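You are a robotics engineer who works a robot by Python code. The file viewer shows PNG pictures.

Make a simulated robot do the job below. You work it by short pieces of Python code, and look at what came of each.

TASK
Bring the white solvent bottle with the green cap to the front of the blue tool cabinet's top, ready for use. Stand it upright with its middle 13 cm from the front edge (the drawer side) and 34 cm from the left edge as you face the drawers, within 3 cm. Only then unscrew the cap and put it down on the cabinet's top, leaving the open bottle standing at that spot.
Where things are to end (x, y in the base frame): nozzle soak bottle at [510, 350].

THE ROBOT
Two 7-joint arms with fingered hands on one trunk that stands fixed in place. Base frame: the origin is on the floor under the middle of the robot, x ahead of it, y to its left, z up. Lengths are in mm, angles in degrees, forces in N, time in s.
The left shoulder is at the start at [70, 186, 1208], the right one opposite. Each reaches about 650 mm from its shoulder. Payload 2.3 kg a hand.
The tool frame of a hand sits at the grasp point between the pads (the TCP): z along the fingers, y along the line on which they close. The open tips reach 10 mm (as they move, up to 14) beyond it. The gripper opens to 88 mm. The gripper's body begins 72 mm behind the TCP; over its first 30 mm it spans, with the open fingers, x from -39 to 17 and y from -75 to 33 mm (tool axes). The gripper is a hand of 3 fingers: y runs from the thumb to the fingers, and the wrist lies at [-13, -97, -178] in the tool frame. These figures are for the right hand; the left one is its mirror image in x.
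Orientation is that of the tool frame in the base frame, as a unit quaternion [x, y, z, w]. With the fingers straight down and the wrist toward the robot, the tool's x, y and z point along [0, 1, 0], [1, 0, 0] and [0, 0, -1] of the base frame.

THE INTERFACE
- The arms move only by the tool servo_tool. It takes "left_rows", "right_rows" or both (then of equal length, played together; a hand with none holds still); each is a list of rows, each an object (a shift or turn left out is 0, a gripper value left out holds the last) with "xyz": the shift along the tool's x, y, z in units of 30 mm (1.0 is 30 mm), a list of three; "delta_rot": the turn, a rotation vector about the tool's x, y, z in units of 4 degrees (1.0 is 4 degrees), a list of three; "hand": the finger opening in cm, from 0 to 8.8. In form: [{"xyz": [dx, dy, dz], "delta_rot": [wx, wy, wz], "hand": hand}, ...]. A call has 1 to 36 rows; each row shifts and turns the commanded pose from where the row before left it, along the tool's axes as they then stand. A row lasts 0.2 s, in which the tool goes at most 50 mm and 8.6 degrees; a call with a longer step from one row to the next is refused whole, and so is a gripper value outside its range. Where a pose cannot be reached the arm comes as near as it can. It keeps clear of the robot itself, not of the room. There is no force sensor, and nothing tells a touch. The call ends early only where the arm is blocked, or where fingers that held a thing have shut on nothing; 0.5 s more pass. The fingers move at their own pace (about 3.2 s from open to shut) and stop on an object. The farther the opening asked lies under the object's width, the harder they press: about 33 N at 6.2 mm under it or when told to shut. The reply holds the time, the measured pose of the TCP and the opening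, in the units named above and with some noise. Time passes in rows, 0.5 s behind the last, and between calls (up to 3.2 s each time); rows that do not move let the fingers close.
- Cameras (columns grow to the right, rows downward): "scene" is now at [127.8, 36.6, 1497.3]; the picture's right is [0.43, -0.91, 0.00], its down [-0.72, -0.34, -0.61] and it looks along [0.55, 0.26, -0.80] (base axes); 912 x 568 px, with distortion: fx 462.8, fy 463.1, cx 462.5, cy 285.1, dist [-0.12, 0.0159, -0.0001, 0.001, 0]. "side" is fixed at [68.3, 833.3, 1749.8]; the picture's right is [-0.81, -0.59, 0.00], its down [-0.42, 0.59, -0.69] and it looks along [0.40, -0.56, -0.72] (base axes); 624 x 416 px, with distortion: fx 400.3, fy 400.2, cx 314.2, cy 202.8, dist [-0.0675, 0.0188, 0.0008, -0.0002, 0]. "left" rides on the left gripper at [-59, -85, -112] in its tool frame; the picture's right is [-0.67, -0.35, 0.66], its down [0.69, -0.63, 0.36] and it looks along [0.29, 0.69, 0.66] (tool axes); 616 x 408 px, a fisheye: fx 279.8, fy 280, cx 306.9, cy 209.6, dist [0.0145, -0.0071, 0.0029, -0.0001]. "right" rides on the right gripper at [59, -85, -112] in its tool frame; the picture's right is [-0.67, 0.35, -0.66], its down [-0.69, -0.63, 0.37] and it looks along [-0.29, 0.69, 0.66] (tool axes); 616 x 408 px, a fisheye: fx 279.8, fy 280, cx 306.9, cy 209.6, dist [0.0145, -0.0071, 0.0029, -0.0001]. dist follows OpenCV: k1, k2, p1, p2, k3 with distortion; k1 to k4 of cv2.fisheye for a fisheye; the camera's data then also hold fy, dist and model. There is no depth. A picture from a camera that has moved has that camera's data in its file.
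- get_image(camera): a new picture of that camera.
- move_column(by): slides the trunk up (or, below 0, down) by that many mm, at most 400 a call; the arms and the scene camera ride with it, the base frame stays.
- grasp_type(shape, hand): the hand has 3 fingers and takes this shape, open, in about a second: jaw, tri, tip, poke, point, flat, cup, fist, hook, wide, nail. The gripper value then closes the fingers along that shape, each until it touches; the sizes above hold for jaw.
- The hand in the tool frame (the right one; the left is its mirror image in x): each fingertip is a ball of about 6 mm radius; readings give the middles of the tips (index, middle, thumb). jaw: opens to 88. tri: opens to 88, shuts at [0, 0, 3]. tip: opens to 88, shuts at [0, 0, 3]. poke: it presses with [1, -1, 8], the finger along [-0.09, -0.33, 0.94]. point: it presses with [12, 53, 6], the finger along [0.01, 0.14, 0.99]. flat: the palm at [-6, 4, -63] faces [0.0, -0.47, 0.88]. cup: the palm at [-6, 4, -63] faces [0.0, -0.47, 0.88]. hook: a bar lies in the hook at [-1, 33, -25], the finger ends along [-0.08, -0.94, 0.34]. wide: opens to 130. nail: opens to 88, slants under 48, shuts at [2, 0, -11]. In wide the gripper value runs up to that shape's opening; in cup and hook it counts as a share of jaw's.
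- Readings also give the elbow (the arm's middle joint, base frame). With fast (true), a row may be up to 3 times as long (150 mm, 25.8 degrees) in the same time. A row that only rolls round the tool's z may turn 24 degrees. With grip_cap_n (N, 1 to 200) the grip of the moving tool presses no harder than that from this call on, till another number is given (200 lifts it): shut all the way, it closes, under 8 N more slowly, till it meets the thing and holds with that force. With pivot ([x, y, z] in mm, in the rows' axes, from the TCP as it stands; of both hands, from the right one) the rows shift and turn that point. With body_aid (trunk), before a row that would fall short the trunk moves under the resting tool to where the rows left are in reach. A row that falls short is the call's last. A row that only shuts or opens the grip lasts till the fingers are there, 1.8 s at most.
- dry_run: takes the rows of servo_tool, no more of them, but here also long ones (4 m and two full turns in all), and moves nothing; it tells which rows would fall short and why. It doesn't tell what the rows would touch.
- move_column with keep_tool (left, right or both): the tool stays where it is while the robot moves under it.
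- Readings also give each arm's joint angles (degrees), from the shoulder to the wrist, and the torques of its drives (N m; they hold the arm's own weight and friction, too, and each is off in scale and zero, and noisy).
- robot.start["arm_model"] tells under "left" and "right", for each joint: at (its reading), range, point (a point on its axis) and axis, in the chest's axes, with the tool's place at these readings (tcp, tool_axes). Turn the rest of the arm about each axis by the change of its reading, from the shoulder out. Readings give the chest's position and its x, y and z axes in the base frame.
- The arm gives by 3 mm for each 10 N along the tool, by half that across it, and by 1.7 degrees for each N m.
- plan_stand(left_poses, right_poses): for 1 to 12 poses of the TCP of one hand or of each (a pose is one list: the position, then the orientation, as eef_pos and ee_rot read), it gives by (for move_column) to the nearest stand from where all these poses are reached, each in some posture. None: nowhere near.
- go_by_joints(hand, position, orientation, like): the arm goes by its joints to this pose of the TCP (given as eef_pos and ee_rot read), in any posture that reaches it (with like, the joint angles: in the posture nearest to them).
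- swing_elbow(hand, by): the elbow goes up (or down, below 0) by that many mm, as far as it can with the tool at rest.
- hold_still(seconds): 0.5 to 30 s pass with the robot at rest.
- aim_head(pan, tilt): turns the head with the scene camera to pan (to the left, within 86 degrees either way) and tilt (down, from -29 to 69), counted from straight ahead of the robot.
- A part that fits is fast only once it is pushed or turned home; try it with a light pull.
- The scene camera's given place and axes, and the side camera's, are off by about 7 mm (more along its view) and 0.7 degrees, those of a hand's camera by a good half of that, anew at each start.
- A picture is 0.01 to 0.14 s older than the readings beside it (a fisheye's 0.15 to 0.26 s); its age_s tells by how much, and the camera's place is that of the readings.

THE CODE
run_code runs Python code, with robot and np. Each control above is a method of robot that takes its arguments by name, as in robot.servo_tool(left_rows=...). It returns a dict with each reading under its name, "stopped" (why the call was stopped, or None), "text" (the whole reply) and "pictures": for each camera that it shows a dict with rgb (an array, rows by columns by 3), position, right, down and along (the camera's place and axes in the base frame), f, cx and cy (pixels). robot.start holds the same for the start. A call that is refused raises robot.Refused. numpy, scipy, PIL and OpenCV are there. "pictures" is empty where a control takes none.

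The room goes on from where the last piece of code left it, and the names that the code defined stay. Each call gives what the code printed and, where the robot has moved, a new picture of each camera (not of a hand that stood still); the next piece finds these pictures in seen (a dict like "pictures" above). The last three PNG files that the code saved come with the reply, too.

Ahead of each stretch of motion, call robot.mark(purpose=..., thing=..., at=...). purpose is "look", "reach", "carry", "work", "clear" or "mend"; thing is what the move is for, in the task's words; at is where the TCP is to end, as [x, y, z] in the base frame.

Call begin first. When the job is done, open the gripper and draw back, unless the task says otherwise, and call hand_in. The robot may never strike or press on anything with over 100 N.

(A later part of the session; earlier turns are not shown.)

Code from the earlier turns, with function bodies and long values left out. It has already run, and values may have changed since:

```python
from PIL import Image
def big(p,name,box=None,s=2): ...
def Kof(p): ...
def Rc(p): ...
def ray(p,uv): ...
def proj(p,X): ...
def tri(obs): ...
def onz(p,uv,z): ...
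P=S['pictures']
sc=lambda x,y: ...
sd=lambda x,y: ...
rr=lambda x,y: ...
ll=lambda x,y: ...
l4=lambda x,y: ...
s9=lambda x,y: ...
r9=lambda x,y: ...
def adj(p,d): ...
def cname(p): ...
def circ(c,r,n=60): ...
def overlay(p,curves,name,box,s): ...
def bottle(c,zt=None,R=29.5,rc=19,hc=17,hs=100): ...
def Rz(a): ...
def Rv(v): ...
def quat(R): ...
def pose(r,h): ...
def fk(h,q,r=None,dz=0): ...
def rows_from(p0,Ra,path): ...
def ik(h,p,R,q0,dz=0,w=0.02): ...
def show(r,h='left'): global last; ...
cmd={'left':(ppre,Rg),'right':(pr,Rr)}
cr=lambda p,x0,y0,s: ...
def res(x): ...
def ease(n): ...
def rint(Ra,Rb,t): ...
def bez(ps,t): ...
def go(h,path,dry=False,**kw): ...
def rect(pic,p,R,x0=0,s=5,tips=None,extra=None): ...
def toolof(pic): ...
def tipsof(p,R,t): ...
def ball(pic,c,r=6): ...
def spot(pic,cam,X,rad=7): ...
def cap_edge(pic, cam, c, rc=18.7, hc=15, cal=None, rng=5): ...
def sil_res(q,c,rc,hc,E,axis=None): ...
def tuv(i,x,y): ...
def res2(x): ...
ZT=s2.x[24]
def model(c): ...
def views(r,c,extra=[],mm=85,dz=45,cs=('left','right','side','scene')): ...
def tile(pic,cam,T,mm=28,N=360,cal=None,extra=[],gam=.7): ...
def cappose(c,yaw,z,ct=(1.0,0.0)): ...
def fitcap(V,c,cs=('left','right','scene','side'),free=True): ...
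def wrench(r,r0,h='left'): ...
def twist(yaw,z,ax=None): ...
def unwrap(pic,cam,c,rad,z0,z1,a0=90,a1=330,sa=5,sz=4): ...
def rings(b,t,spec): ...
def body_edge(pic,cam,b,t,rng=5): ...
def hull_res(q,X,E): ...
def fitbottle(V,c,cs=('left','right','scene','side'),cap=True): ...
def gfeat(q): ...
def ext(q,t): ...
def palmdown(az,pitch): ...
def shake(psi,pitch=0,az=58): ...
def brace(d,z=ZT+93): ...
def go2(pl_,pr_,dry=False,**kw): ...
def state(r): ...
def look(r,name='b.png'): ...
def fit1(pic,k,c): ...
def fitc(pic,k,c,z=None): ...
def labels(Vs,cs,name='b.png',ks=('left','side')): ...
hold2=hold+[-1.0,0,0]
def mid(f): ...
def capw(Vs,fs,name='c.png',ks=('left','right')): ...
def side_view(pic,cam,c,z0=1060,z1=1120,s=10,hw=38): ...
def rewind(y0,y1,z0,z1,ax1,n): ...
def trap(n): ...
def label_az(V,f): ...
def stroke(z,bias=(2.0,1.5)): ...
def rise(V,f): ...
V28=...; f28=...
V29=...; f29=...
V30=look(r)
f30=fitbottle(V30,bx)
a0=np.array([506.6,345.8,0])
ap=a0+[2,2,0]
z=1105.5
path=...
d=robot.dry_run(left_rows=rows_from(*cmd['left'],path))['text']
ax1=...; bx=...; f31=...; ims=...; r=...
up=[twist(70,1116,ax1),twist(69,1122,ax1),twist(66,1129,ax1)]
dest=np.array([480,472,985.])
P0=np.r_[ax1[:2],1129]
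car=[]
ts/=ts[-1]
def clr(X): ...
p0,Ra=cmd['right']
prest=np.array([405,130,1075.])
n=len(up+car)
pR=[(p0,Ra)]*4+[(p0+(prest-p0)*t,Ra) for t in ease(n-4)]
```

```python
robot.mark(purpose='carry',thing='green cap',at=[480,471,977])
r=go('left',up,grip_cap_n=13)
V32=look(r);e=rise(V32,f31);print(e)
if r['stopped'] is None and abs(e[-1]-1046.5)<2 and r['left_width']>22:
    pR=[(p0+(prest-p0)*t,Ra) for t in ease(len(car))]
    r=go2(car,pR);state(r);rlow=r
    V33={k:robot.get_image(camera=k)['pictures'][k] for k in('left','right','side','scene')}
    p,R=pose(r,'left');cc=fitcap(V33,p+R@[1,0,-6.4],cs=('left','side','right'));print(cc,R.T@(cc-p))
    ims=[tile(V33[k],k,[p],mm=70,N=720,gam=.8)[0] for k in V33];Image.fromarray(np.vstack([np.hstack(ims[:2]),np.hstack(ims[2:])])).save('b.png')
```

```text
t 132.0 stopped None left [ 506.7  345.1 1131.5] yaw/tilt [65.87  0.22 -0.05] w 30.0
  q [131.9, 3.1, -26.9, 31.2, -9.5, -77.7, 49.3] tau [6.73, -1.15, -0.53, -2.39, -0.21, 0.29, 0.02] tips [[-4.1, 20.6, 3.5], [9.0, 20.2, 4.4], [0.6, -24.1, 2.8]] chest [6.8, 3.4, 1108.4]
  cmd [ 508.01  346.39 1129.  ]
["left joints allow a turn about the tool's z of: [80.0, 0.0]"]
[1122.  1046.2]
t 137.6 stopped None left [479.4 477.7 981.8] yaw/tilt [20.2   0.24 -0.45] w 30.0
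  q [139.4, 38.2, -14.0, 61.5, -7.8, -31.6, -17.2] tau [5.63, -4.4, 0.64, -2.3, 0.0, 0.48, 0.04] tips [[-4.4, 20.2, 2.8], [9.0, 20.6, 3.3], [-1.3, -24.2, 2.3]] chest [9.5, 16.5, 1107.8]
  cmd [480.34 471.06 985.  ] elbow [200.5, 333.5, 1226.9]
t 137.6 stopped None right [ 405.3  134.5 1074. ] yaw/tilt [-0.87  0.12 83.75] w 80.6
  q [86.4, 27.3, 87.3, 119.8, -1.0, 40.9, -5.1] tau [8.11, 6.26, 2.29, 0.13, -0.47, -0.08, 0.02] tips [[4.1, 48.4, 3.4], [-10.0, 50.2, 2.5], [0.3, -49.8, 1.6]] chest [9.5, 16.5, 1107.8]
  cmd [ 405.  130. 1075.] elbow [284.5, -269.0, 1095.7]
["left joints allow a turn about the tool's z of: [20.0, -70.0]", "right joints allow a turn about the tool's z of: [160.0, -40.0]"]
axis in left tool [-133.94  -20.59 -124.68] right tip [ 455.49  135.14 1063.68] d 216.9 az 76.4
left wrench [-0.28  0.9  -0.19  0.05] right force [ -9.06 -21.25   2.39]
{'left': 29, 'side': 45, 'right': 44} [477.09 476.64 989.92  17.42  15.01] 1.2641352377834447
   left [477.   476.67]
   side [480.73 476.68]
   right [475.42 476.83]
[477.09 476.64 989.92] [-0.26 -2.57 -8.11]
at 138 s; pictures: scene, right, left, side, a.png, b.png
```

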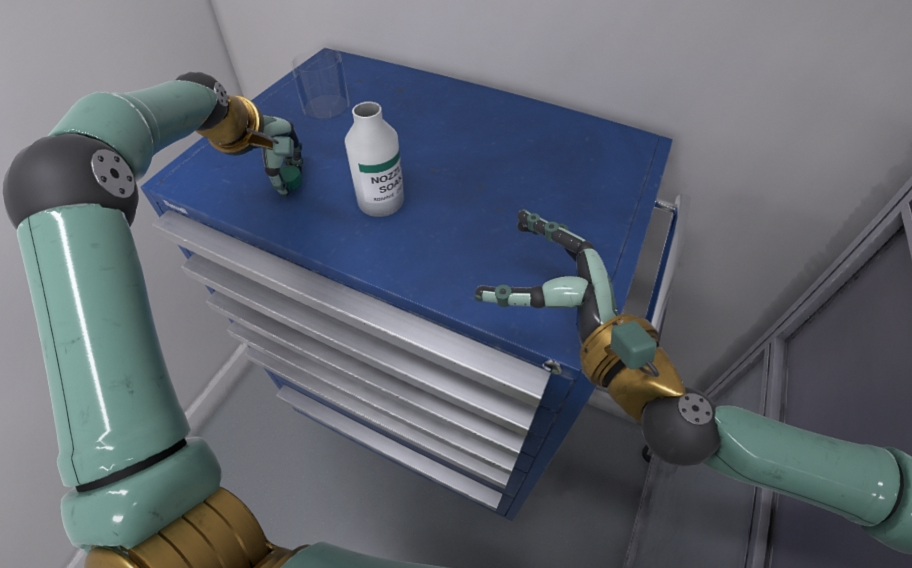

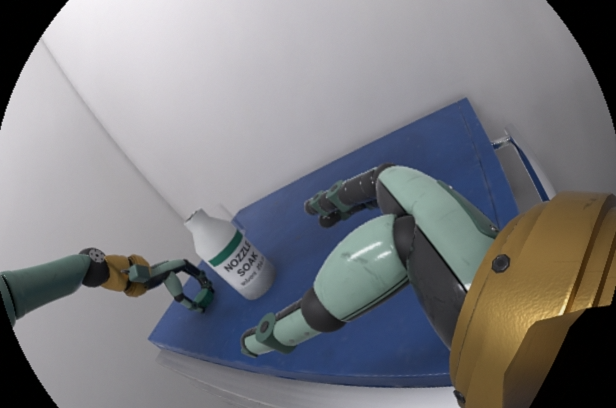

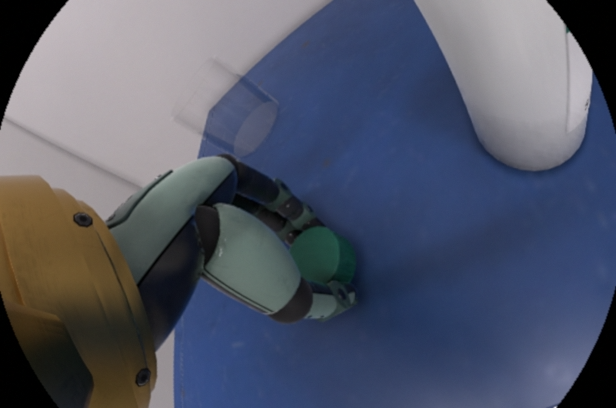

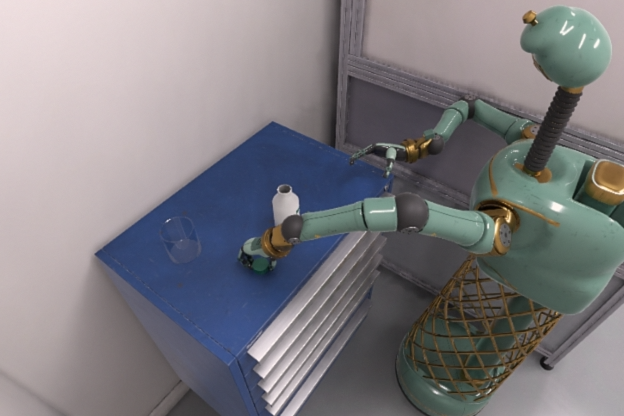

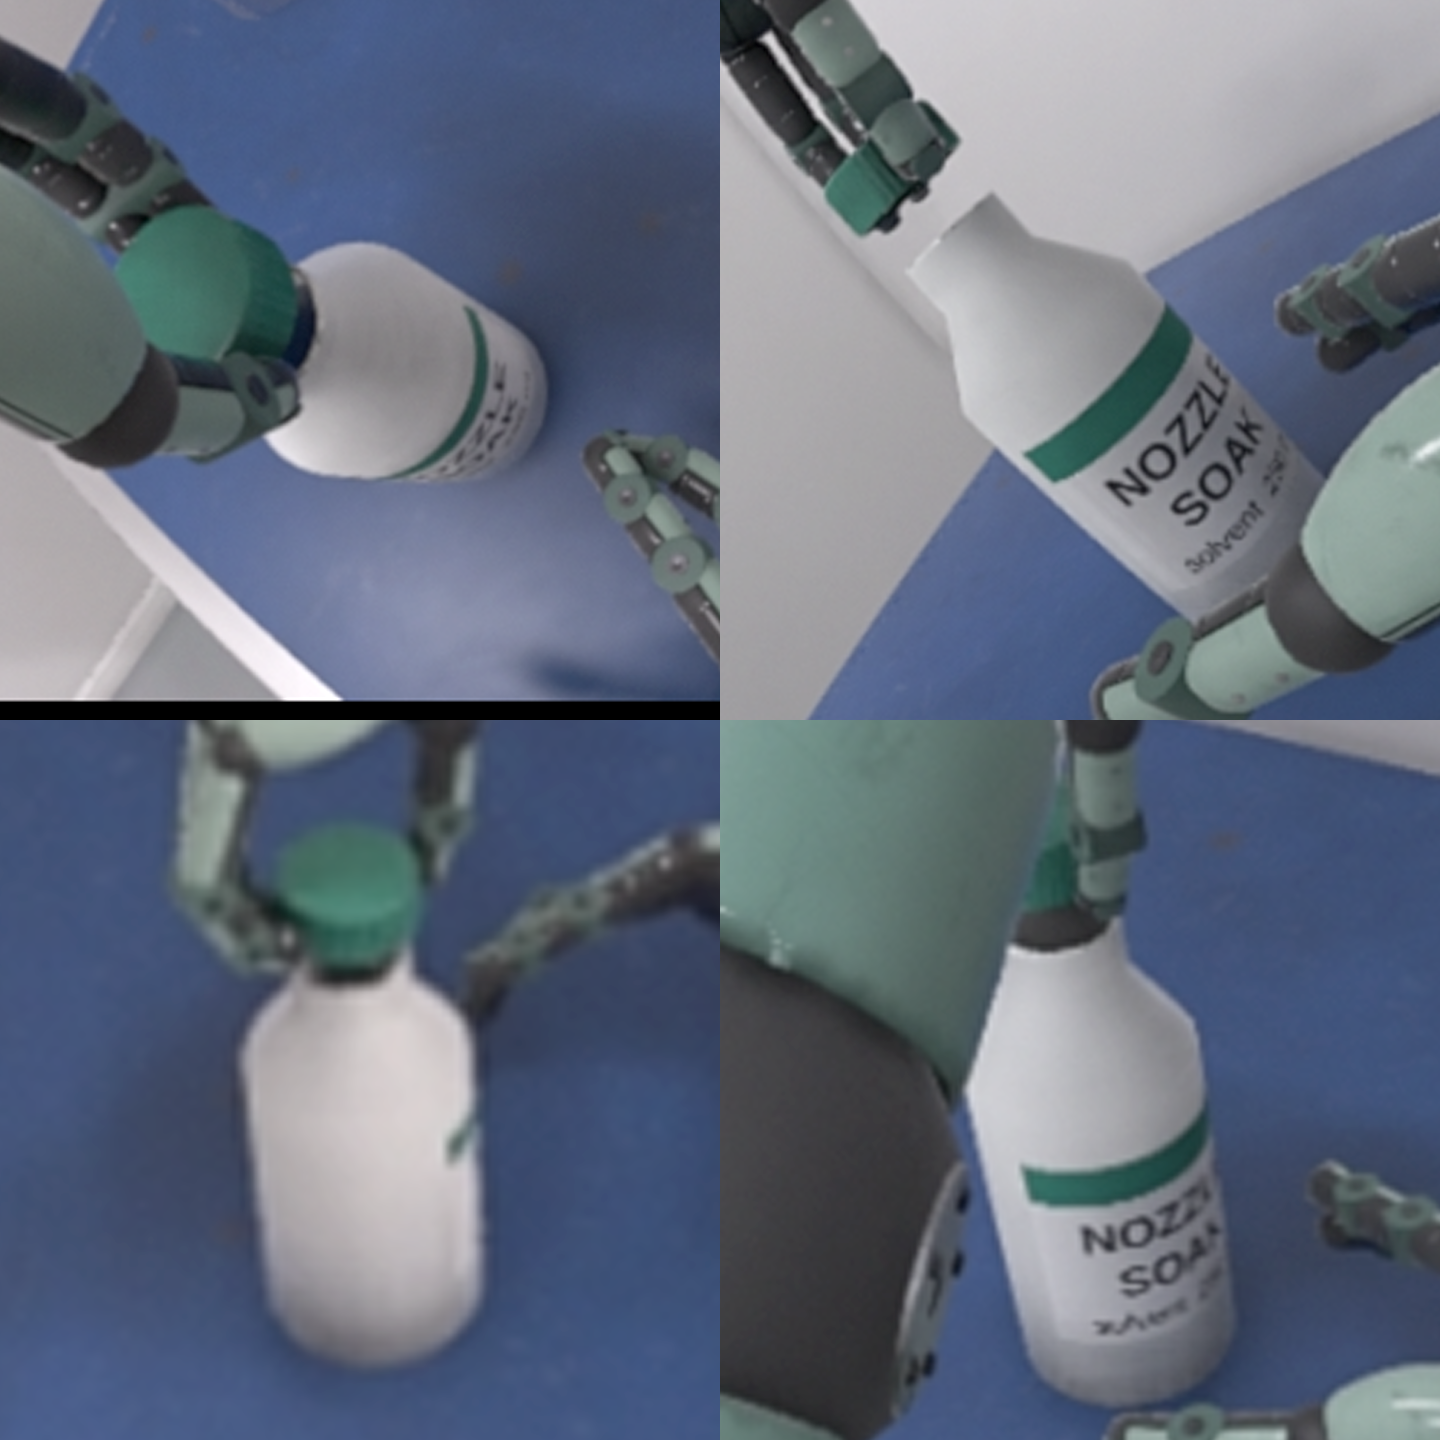

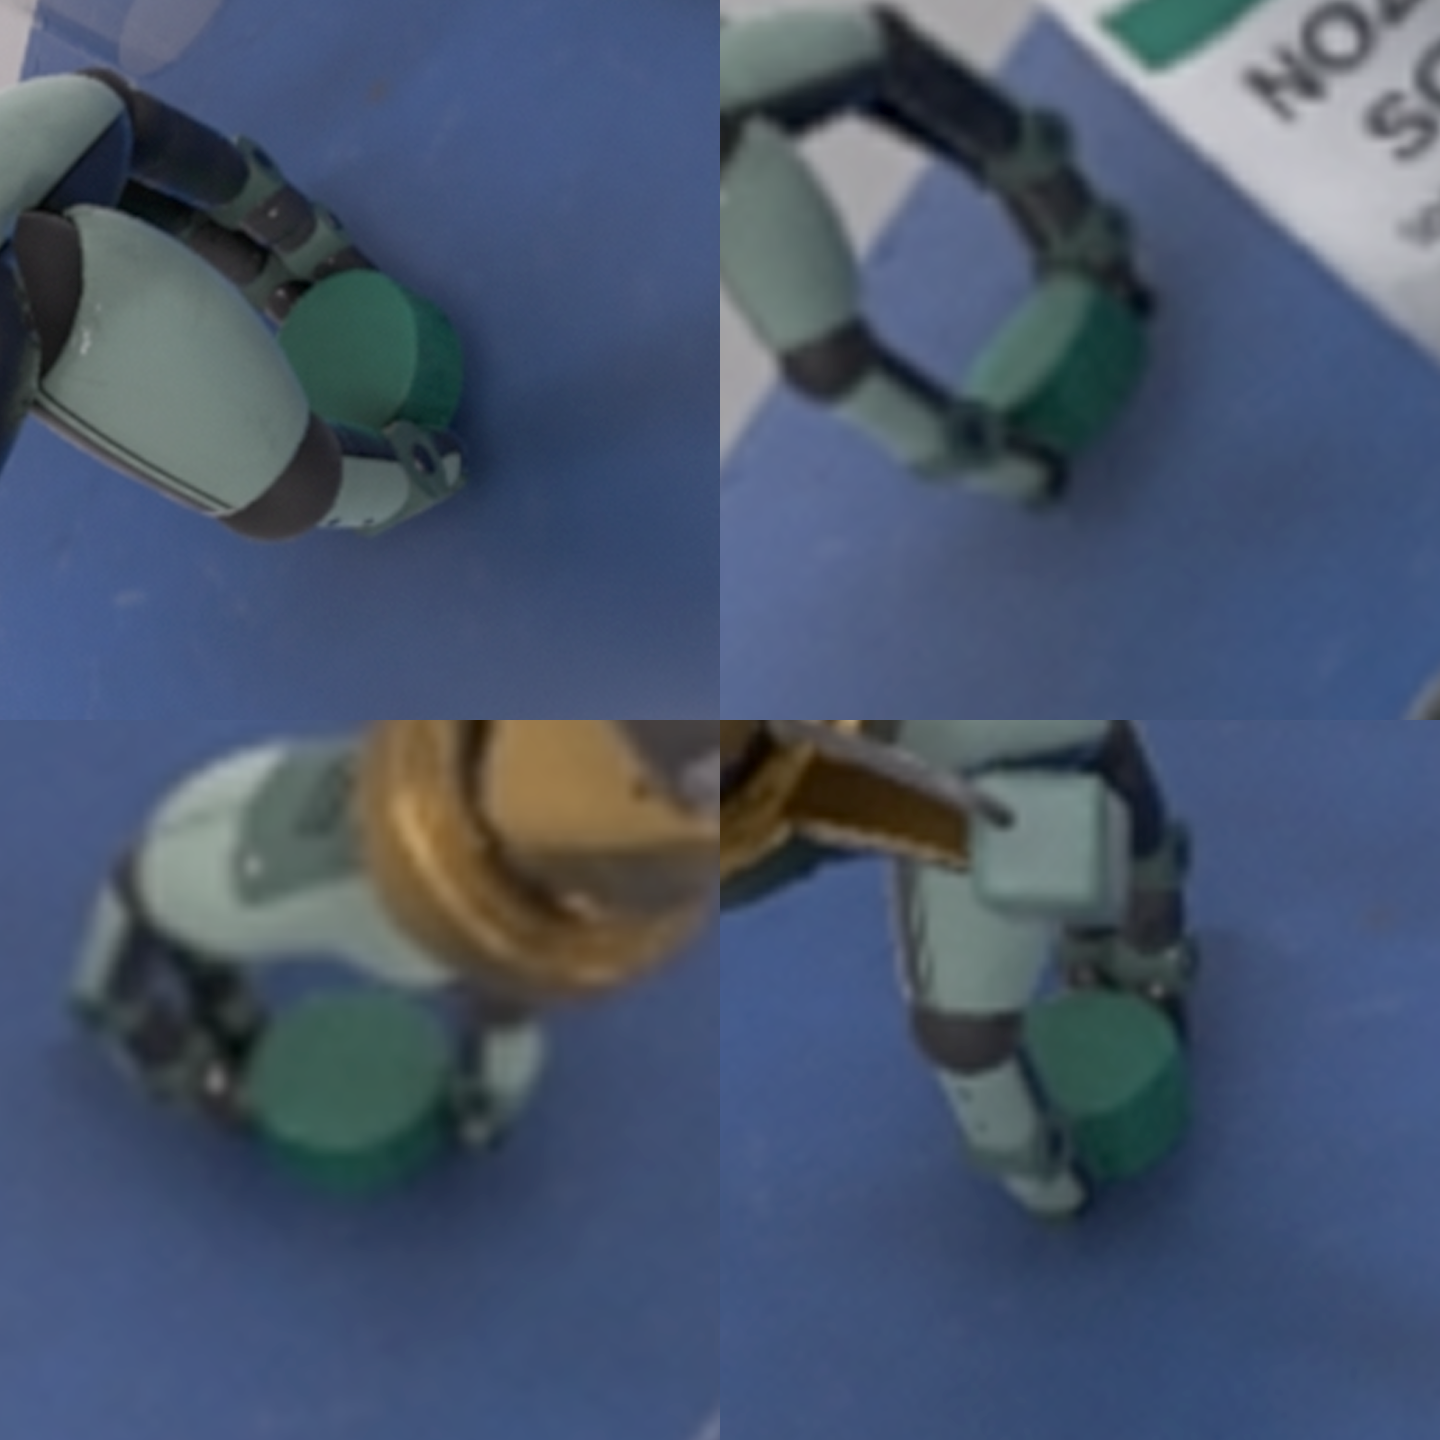

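```python
p1,Ra=cmd['right'];pin=p1+(hold2-p1)*0.62+[0,0,10]
robot.mark(purpose='mend',thing='right elbow off the partition',at=[float(v) for v in pin])
r=go('right',[(p1+(pin-p1)*t,Ra) for t in ease(8)]);show(r);print(r['right_elbow'])
V34={k:robot.get_image(camera=k)['pictures'][k] for k in('left','right','side','scene')}
a=P['side']['rgb'];ims=[np.array(Image.fromarray(x).resize((936,624),Image.BICUBIC)) for x in(a,V33['side']['rgb'],V34['side']['rgb'],np.clip(np.abs(a.astype(int)-V34['side']['rgb'])*4,0,255).astype(np.uint8))]
Image.fromarray(np.vstack([np.hstack(ims[:2]),np.hstack(ims[2:])])).save('a.png')
```

```text
t 140.6 stopped None right [ 444.4  220.8 1061.1] yaw/tilt [-1.09 -0.   83.87] w 80.6
  q [84.6, 1.0, 86.6, 86.0, -2.7, 33.5, -3.7] tau [5.94, 0.11, 3.18, 0.44, -0.4, 0.08, 0.02] tips [[4.1, 48.4, 3.4], [-10.0, 50.2, 2.5], [0.3, -49.8, 1.6]] chest [6.0, 3.7, 1109.2]
  cmd [ 442.82  220.52 1060.88]
["right joints allow a turn about the tool's z of: [90.0, -30.0]"]
t 140.6 stopped None left [479.  471.8 984.3] yaw/tilt [19.95  0.09 -0.07] w 30.0
  q [137.4, 39.5, -12.7, 58.7, -7.5, -32.9, -18.3] tau [5.66, -4.43, 0.75, -2.38, 0.1, 0.39, 0.03] tips [[-4.4, 20.2, 2.8], [9.0, 20.6, 3.3], [0.5, -24.1, 1.9]] chest [6.0, 3.7, 1109.2]
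[298.9, -168.5, 1086.9]
at 141 s; pictures: scene, right, left, side, a.png
```

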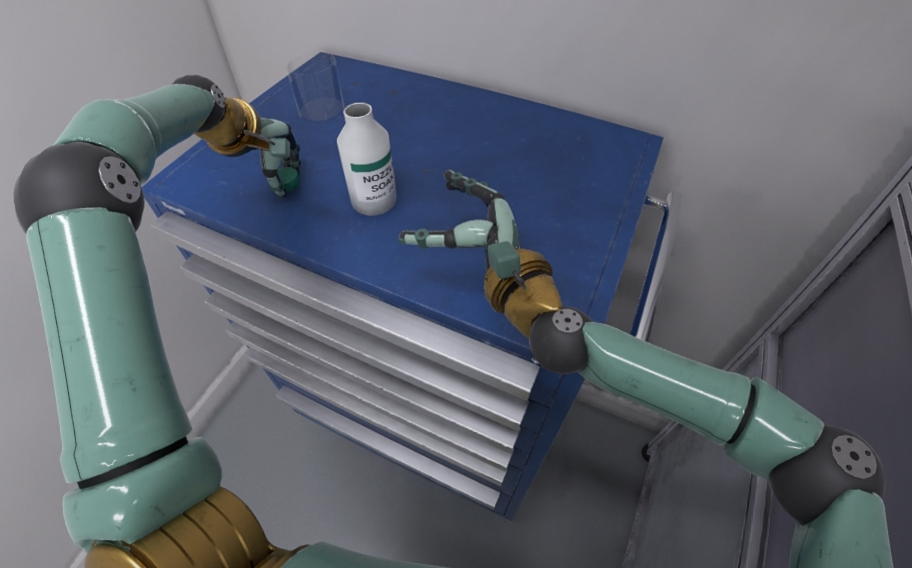

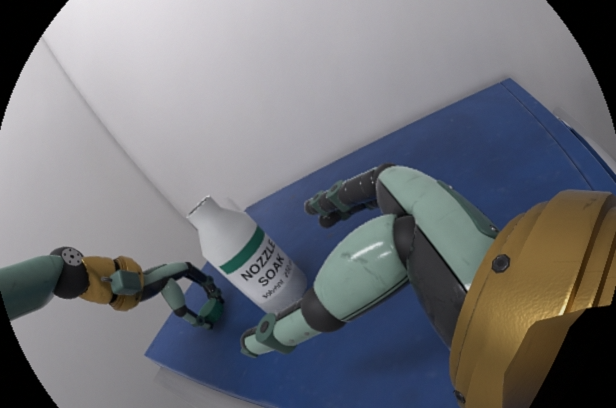

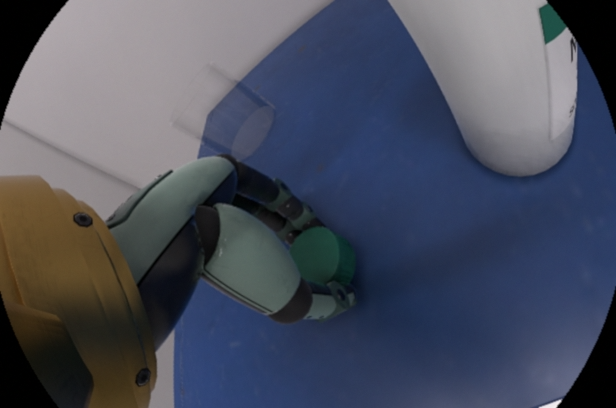

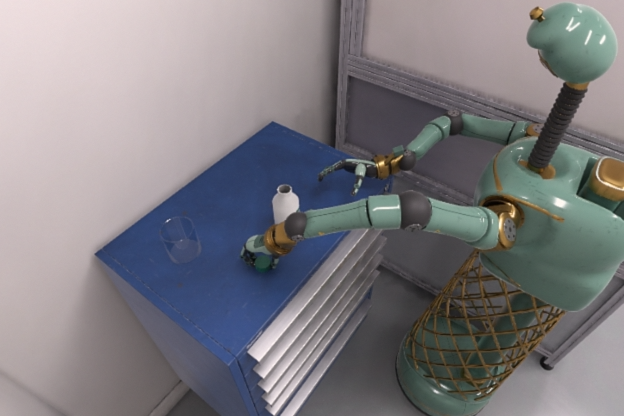

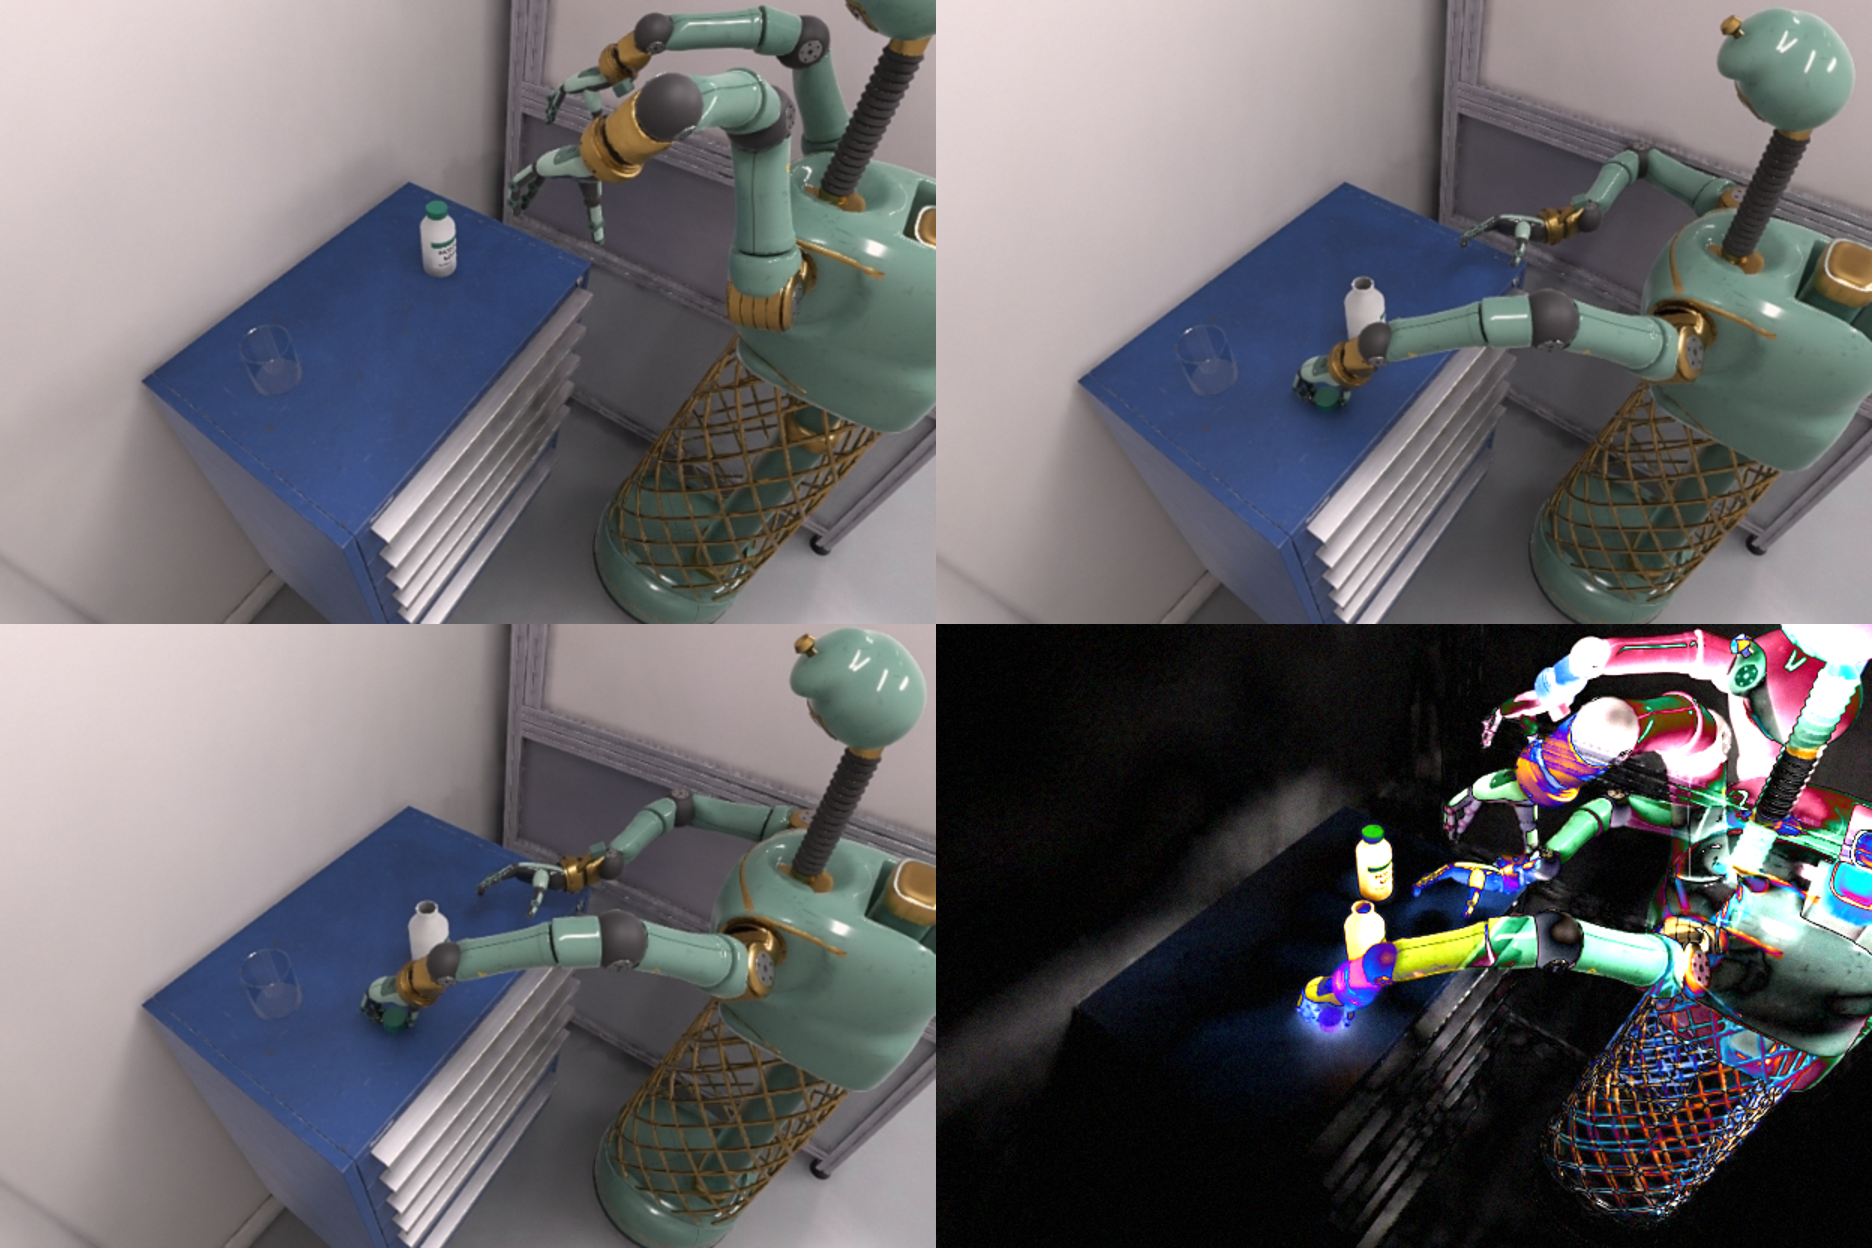

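```python
rlow=r;dxy=np.array([480,472,0.])
robot.mark(purpose='carry',thing='green cap',at=[479,472,977])
r=go('left',[twist(20,z,dxy) for z in(983,980.5,978.7,978.0)]);print(wrench(r,rlow))
V35={k:robot.get_image(camera=k)['pictures'][k] for k in('left','right','side','scene')};p,R=pose(r,'left')
ims=[tile(V35[k],k,[p],mm=55,N=720,gam=.8)[0] for k in V35];Image.fromarray(np.vstack([np.hstack(ims[:2]),np.hstack(ims[2:])])).save('a.png')
```

```text
t 142.1 stopped None left [476.5 471.5 980.3] yaw/tilt [20.04 -0.07 -0.09] w 29.9
  q [136.3, 40.0, -12.1, 58.3, -7.3, -32.2, -18.7] tau [2.8, -2.86, 0.54, -1.03, 0.01, -0.4, -0.02] tips [[-4.4, 20.2, 2.8], [9.0, 20.6, 3.3], [0.5, -24.1, 1.9]] chest [4.2, 2.3, 1108.6]
  cmd [480.34 471.06 978.  ]
["left joints allow a turn about the tool's z of: [20.0, -70.0]"]
[-0.8  -1.17 -5.42]
at 142 s; pictures: scene, left, side, a.png
```

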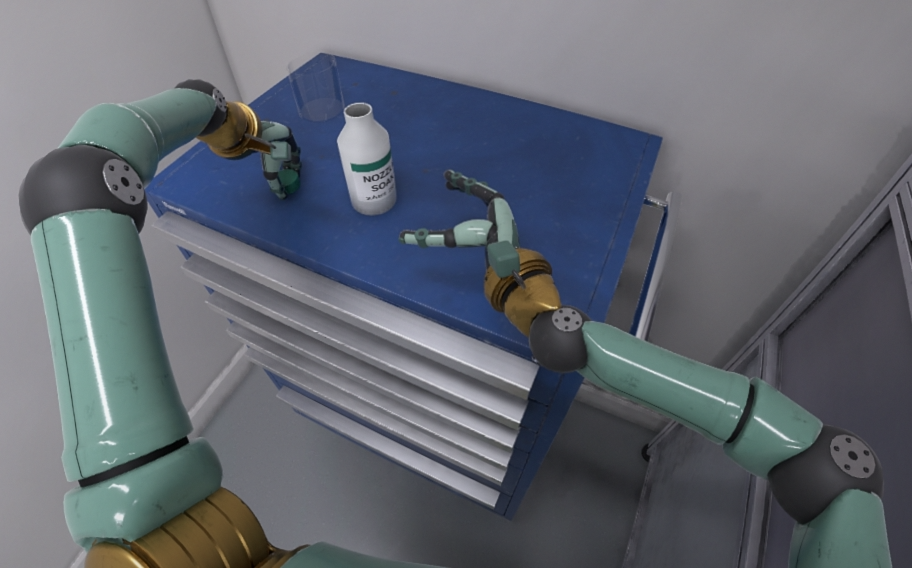

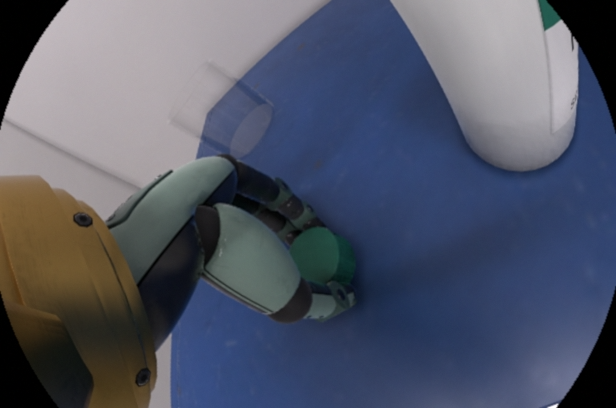

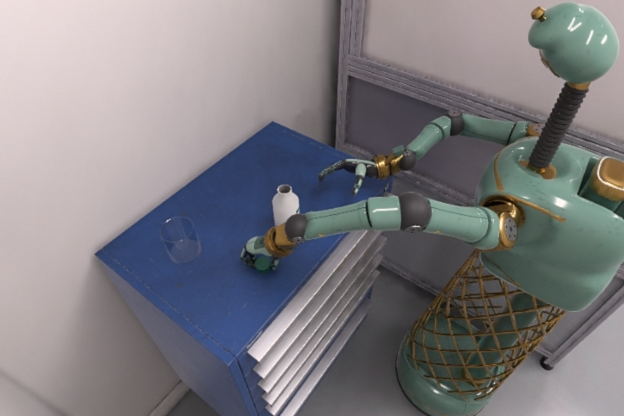

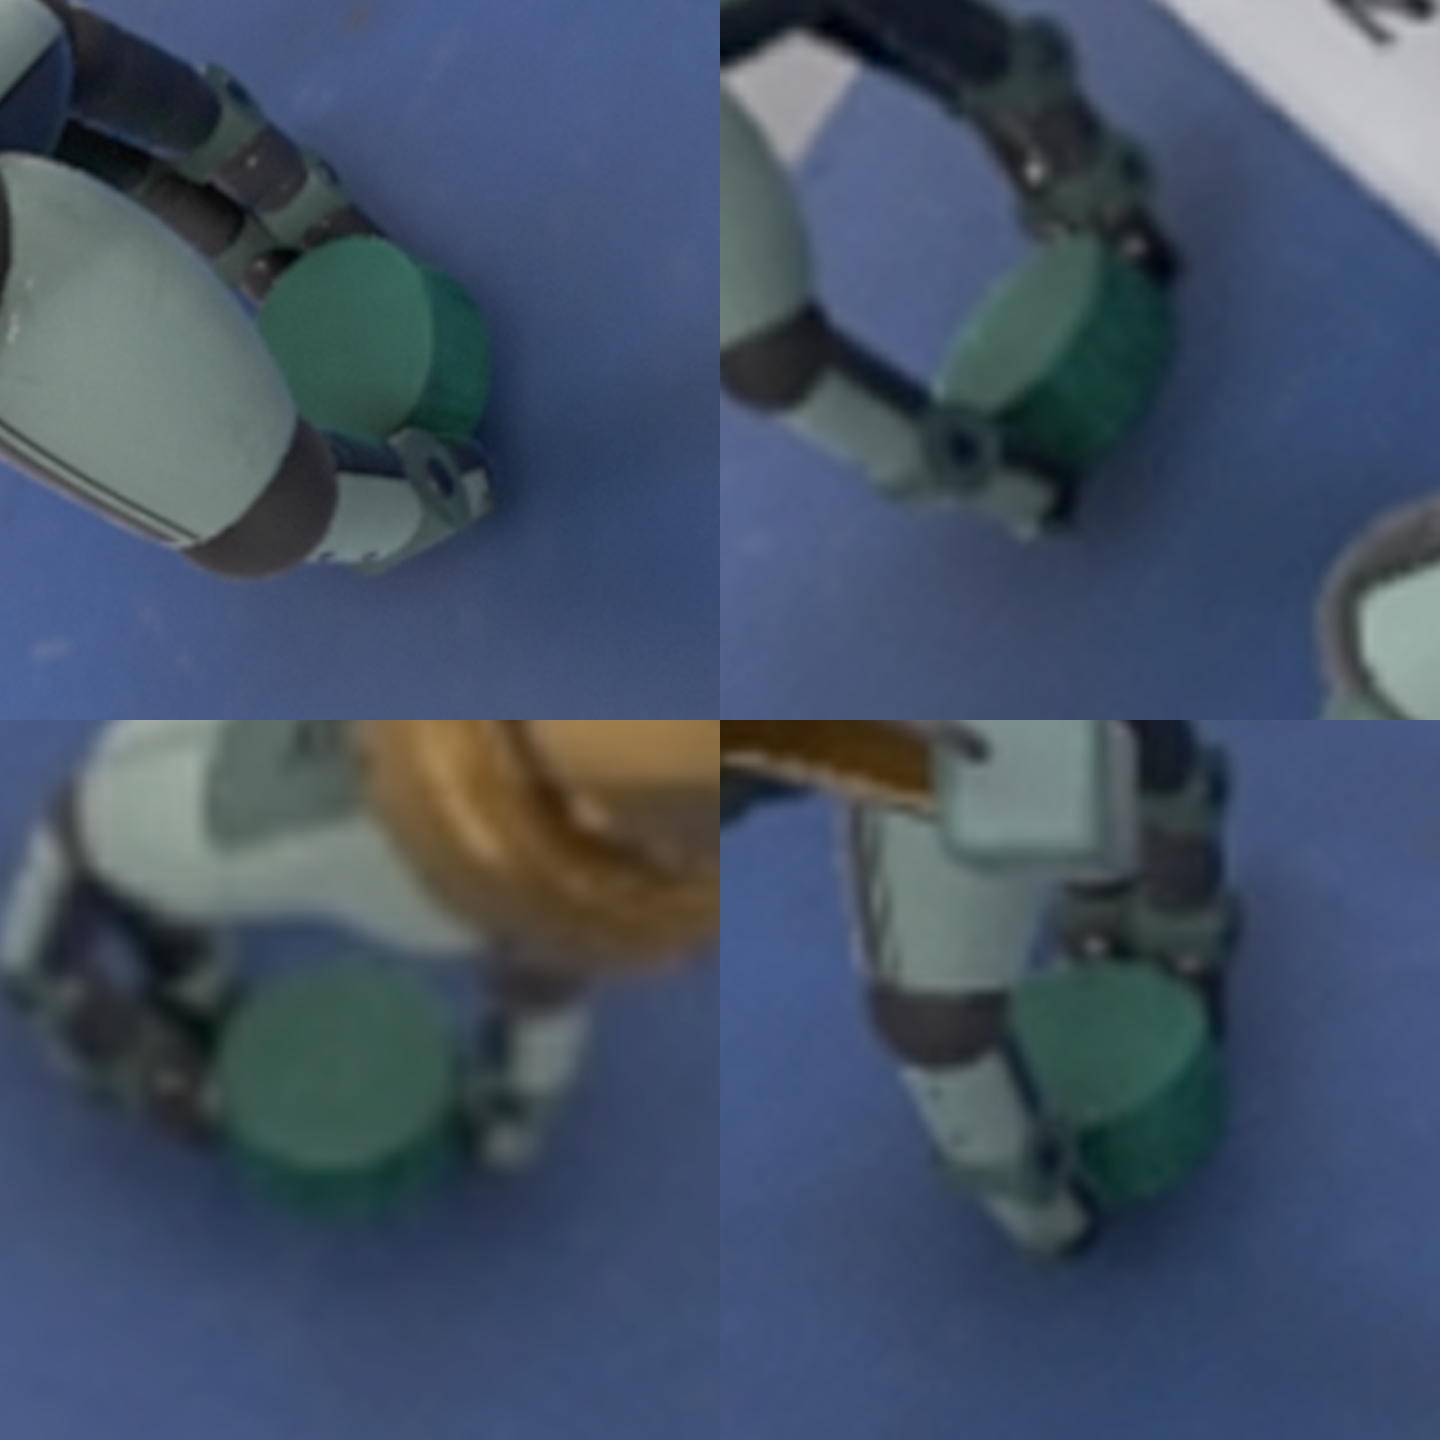

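```python
P0=np.array([480,472,981.]);P1=np.array([425,485,1140.])
path=[twist(20,981,dxy)+(7.0,),twist(20,981,dxy)+(8.8,)]
for t in ease(9):
    c=bez([P0,P0+[0,0,90],P1],t);path.append(twist(20,c[2],c))
d=robot.dry_run(left_rows=rows_from(*cmd['left'],path))['text'];print(d,min(clr(p+R@[-62,-92,-120])-28 for p,R in path))
if d.startswith('every'):
    robot.mark(purpose='clear',thing='green cap',at=[425,484,1140])
    r=go('left',path);show(r,'right');print(r['left_elbow'],r['right_elbow'])
    VF={k:robot.get_image(camera=k)['pictures'][k] for k in('left','right','side','scene')}
    ff=fitbottle(VF,np.array([507.5,346]),cap=False);print('bottle base/top',ff,'from front',mid(ff)[0]-382.5,'from left',688-mid(ff)[1])
    print('cap',fitcap(VF,np.array([478,471,982.5]),cs=('left','scene','right')))
    ims=[tile(VF['scene'],'scene',[np.array([495,400,1020.])],mm=130,N=720,gam=.8)[0],tile(VF['right'],'right',[np.array([495,400,1020.])],mm=190,N=720,gam=.8)[0],tile(P['side'],'side',[np.array([664,550,1000.])],mm=90,N=720)[0],tile(VF['side'],'side',[np.array([664,550,1000.])],mm=90,N=720)[0]]
    Image.fromarray(np.vstack([np.hstack(ims[:2]),np.hstack(ims[2:])])).save('a.png')
```

```text
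Traceback (most recent call last):
  File "code59", line 6, in <module>
    d=robot.dry_run(left_rows=rows_from(*cmd['left'],path))['text'];print(d,min(clr(p+R@[-62,-92,-120])-28 for p,R in path))
                                                                            ~~~^^^^^^^^^^^^^^^^^^^^^^^^^^^^^^^^^^^^^^^^^^^^
  File "code59", line 6, in <genexpr>
    d=robot.dry_run(left_rows=rows_from(*cmd['left'],path))['text'];print(d,min(clr(p+R@[-62,-92,-120])-28 for p,R in path))
                                                                                                               ^^^
ValueError: too many values to unpack (expected 2)
at 144 s; pictures: scene, side
```

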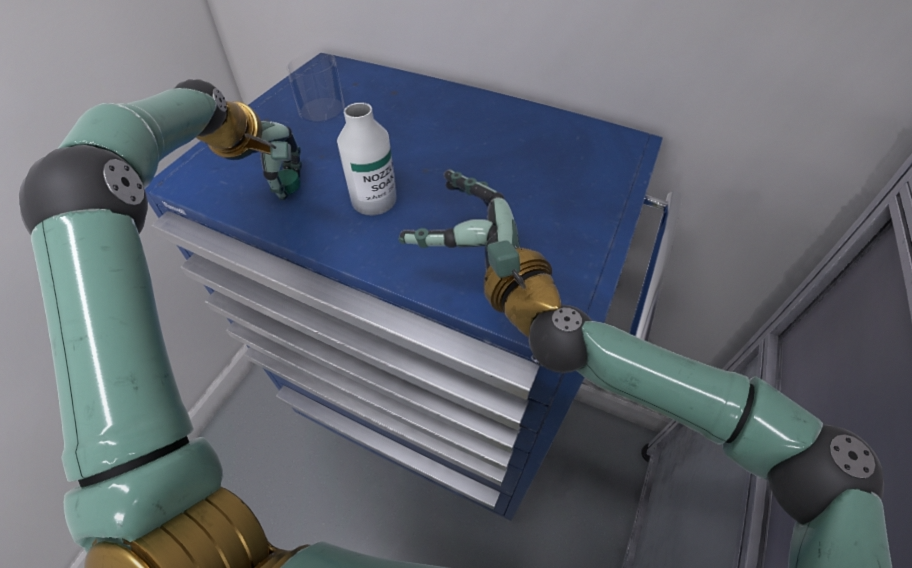

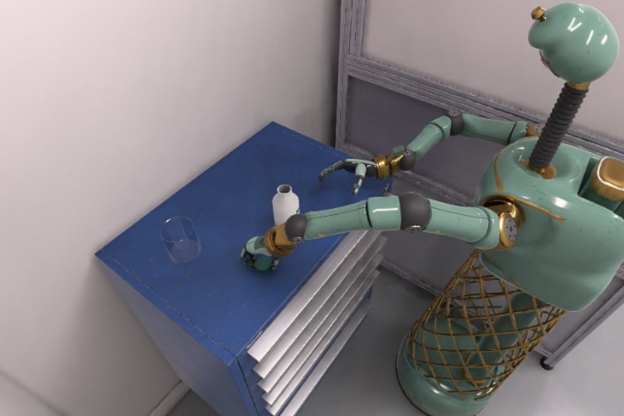

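```python
robot.mark(purpose='clear',thing='green cap',at=[425,484,1140])
r=go('left',path)
print(r['stopped'])
```

```text
t 149.3 stopped None left [ 425.7  482.8 1141.4] yaw/tilt [20.04  0.09 -0.07] w 82.1
  q [154.2, 35.6, -18.2, 40.3, -9.6, -65.4, -19.8] tau [4.93, -5.38, 0.33, -1.99, 0.08, 0.54, 0.03] tips [[-4.4, 48.7, 2.8], [9.0, 50.0, 2.5], [-0.4, -49.9, 1.1]] chest [6.0, 3.8, 1108.9]
  cmd [ 425.34  484.06 1140.  ]
["left joints allow a turn about the tool's z of: [10.0, -60.0]"]
None
at 149 s; pictures: scene, left, side
```

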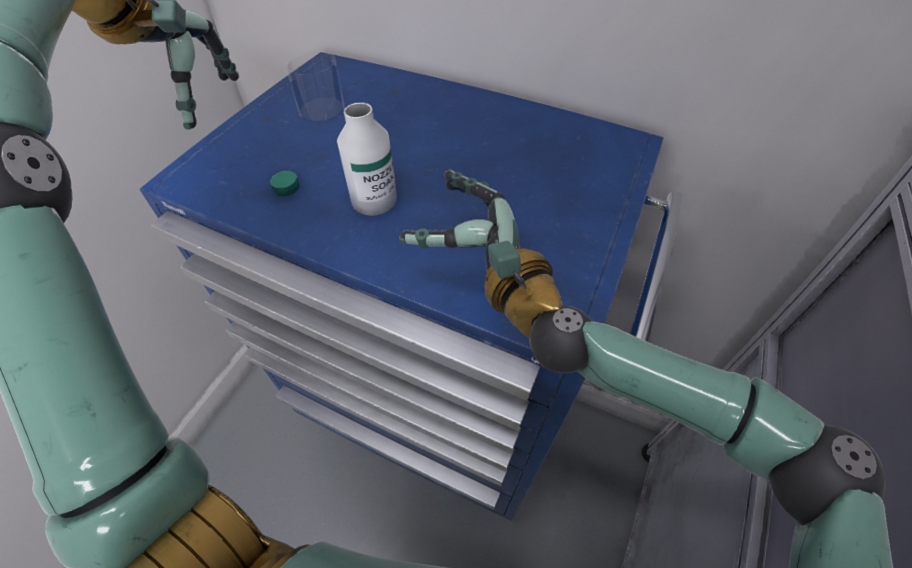

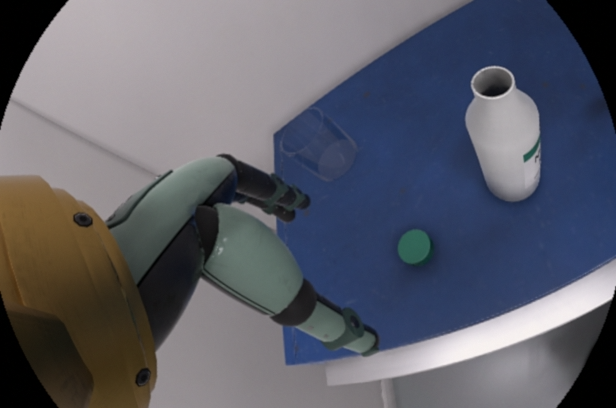

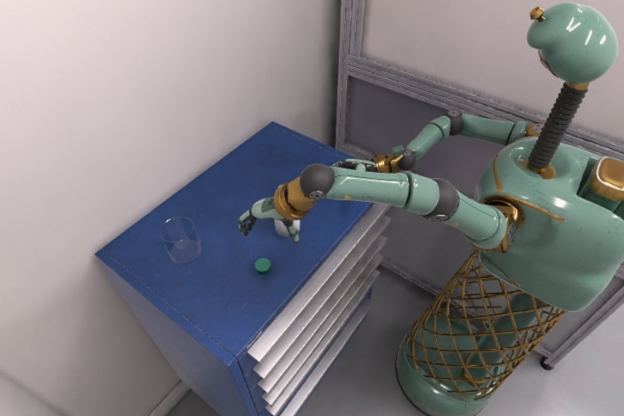

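```python
VF={k:robot.get_image(camera=k)['pictures'][k] for k in('left','right','side','scene')}
try:
    print('bottle',fitbottle(VF,np.array([507.5,346]),cap=False))
except Exception as ex: print('fitbottle',repr(ex))
try:
    print('cap',fitcap(VF,np.array([478,471,982.5]),cs=('left','scene','side')))
except Exception as ex: print('fitcap',repr(ex))
from PIL import Image
a=np.asarray(P['side']['rgb']);b=np.asarray(VF['side']['rgb'])
Image.fromarray(np.hstack([a,b]).astype('uint8')).save('cmp_side.png')
ca=a[190:290,140:240];cb=b[190:290,140:240]
Image.fromarray(np.hstack([ca,cb]).astype('uint8')).resize((1200,600),Image.BICUBIC).save('cmp_glass.png')
Image.fromarray(np.asarray(VF['right']['rgb']).astype('uint8')).save('right_final.png')
```

```text
bottle [507.96 345.3  506.71 345.14   0.  ]
{'left': 45, 'scene': 80, 'side': 91} [477.26 474.01 983.57  17.54  17.54] 1.3778596978707667
   left [477.14 473.79]
   scene [476.75 474.13]
   side [484.8  468.98]
cap [477.26 474.01 983.57]
at 152 s; pictures: cmp_side.png, cmp_glass.png, right_final.png
```

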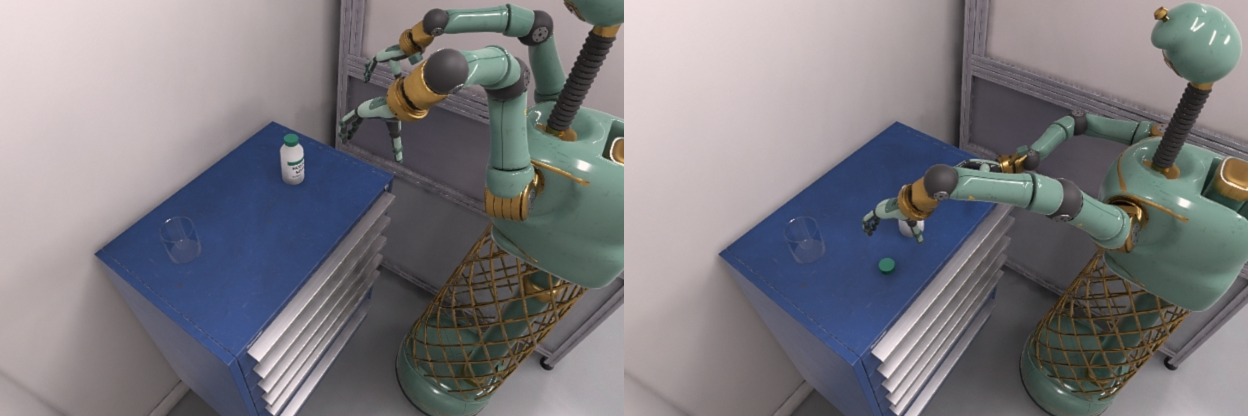

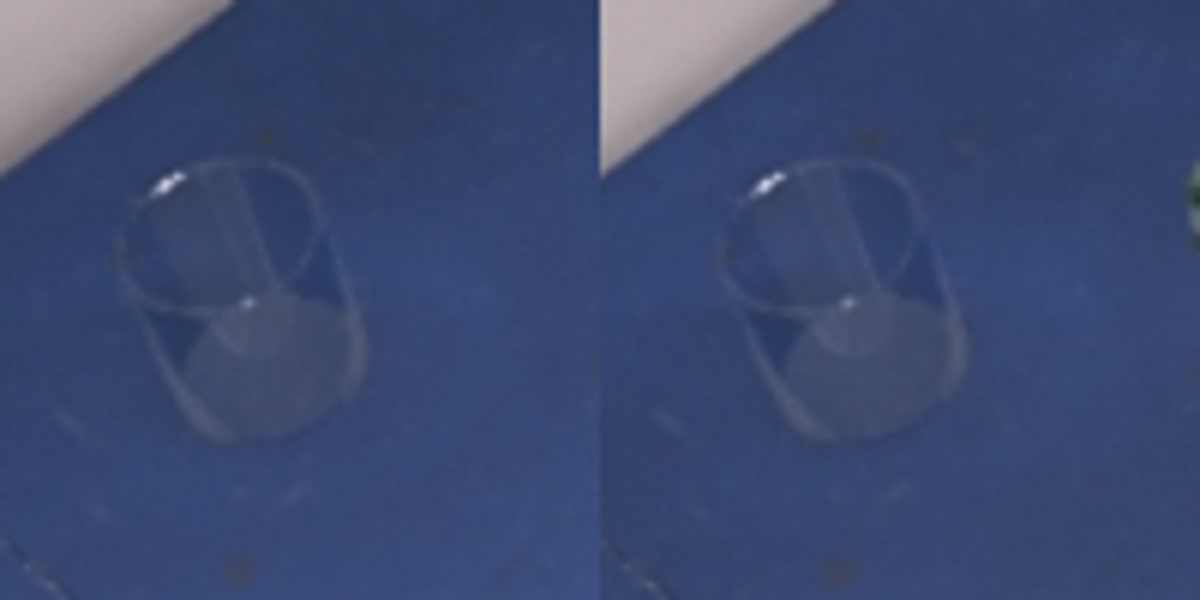

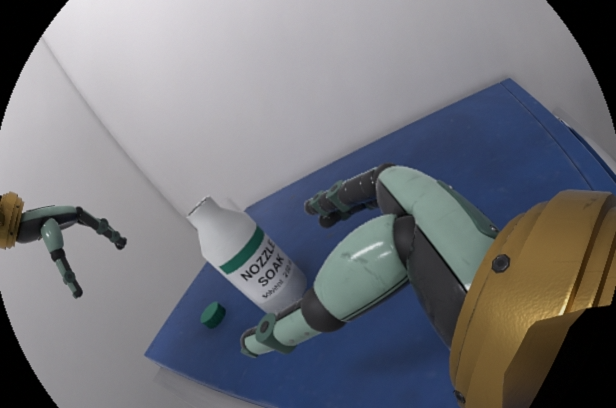

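Request:
hand_in()

```text
Handed in.
```

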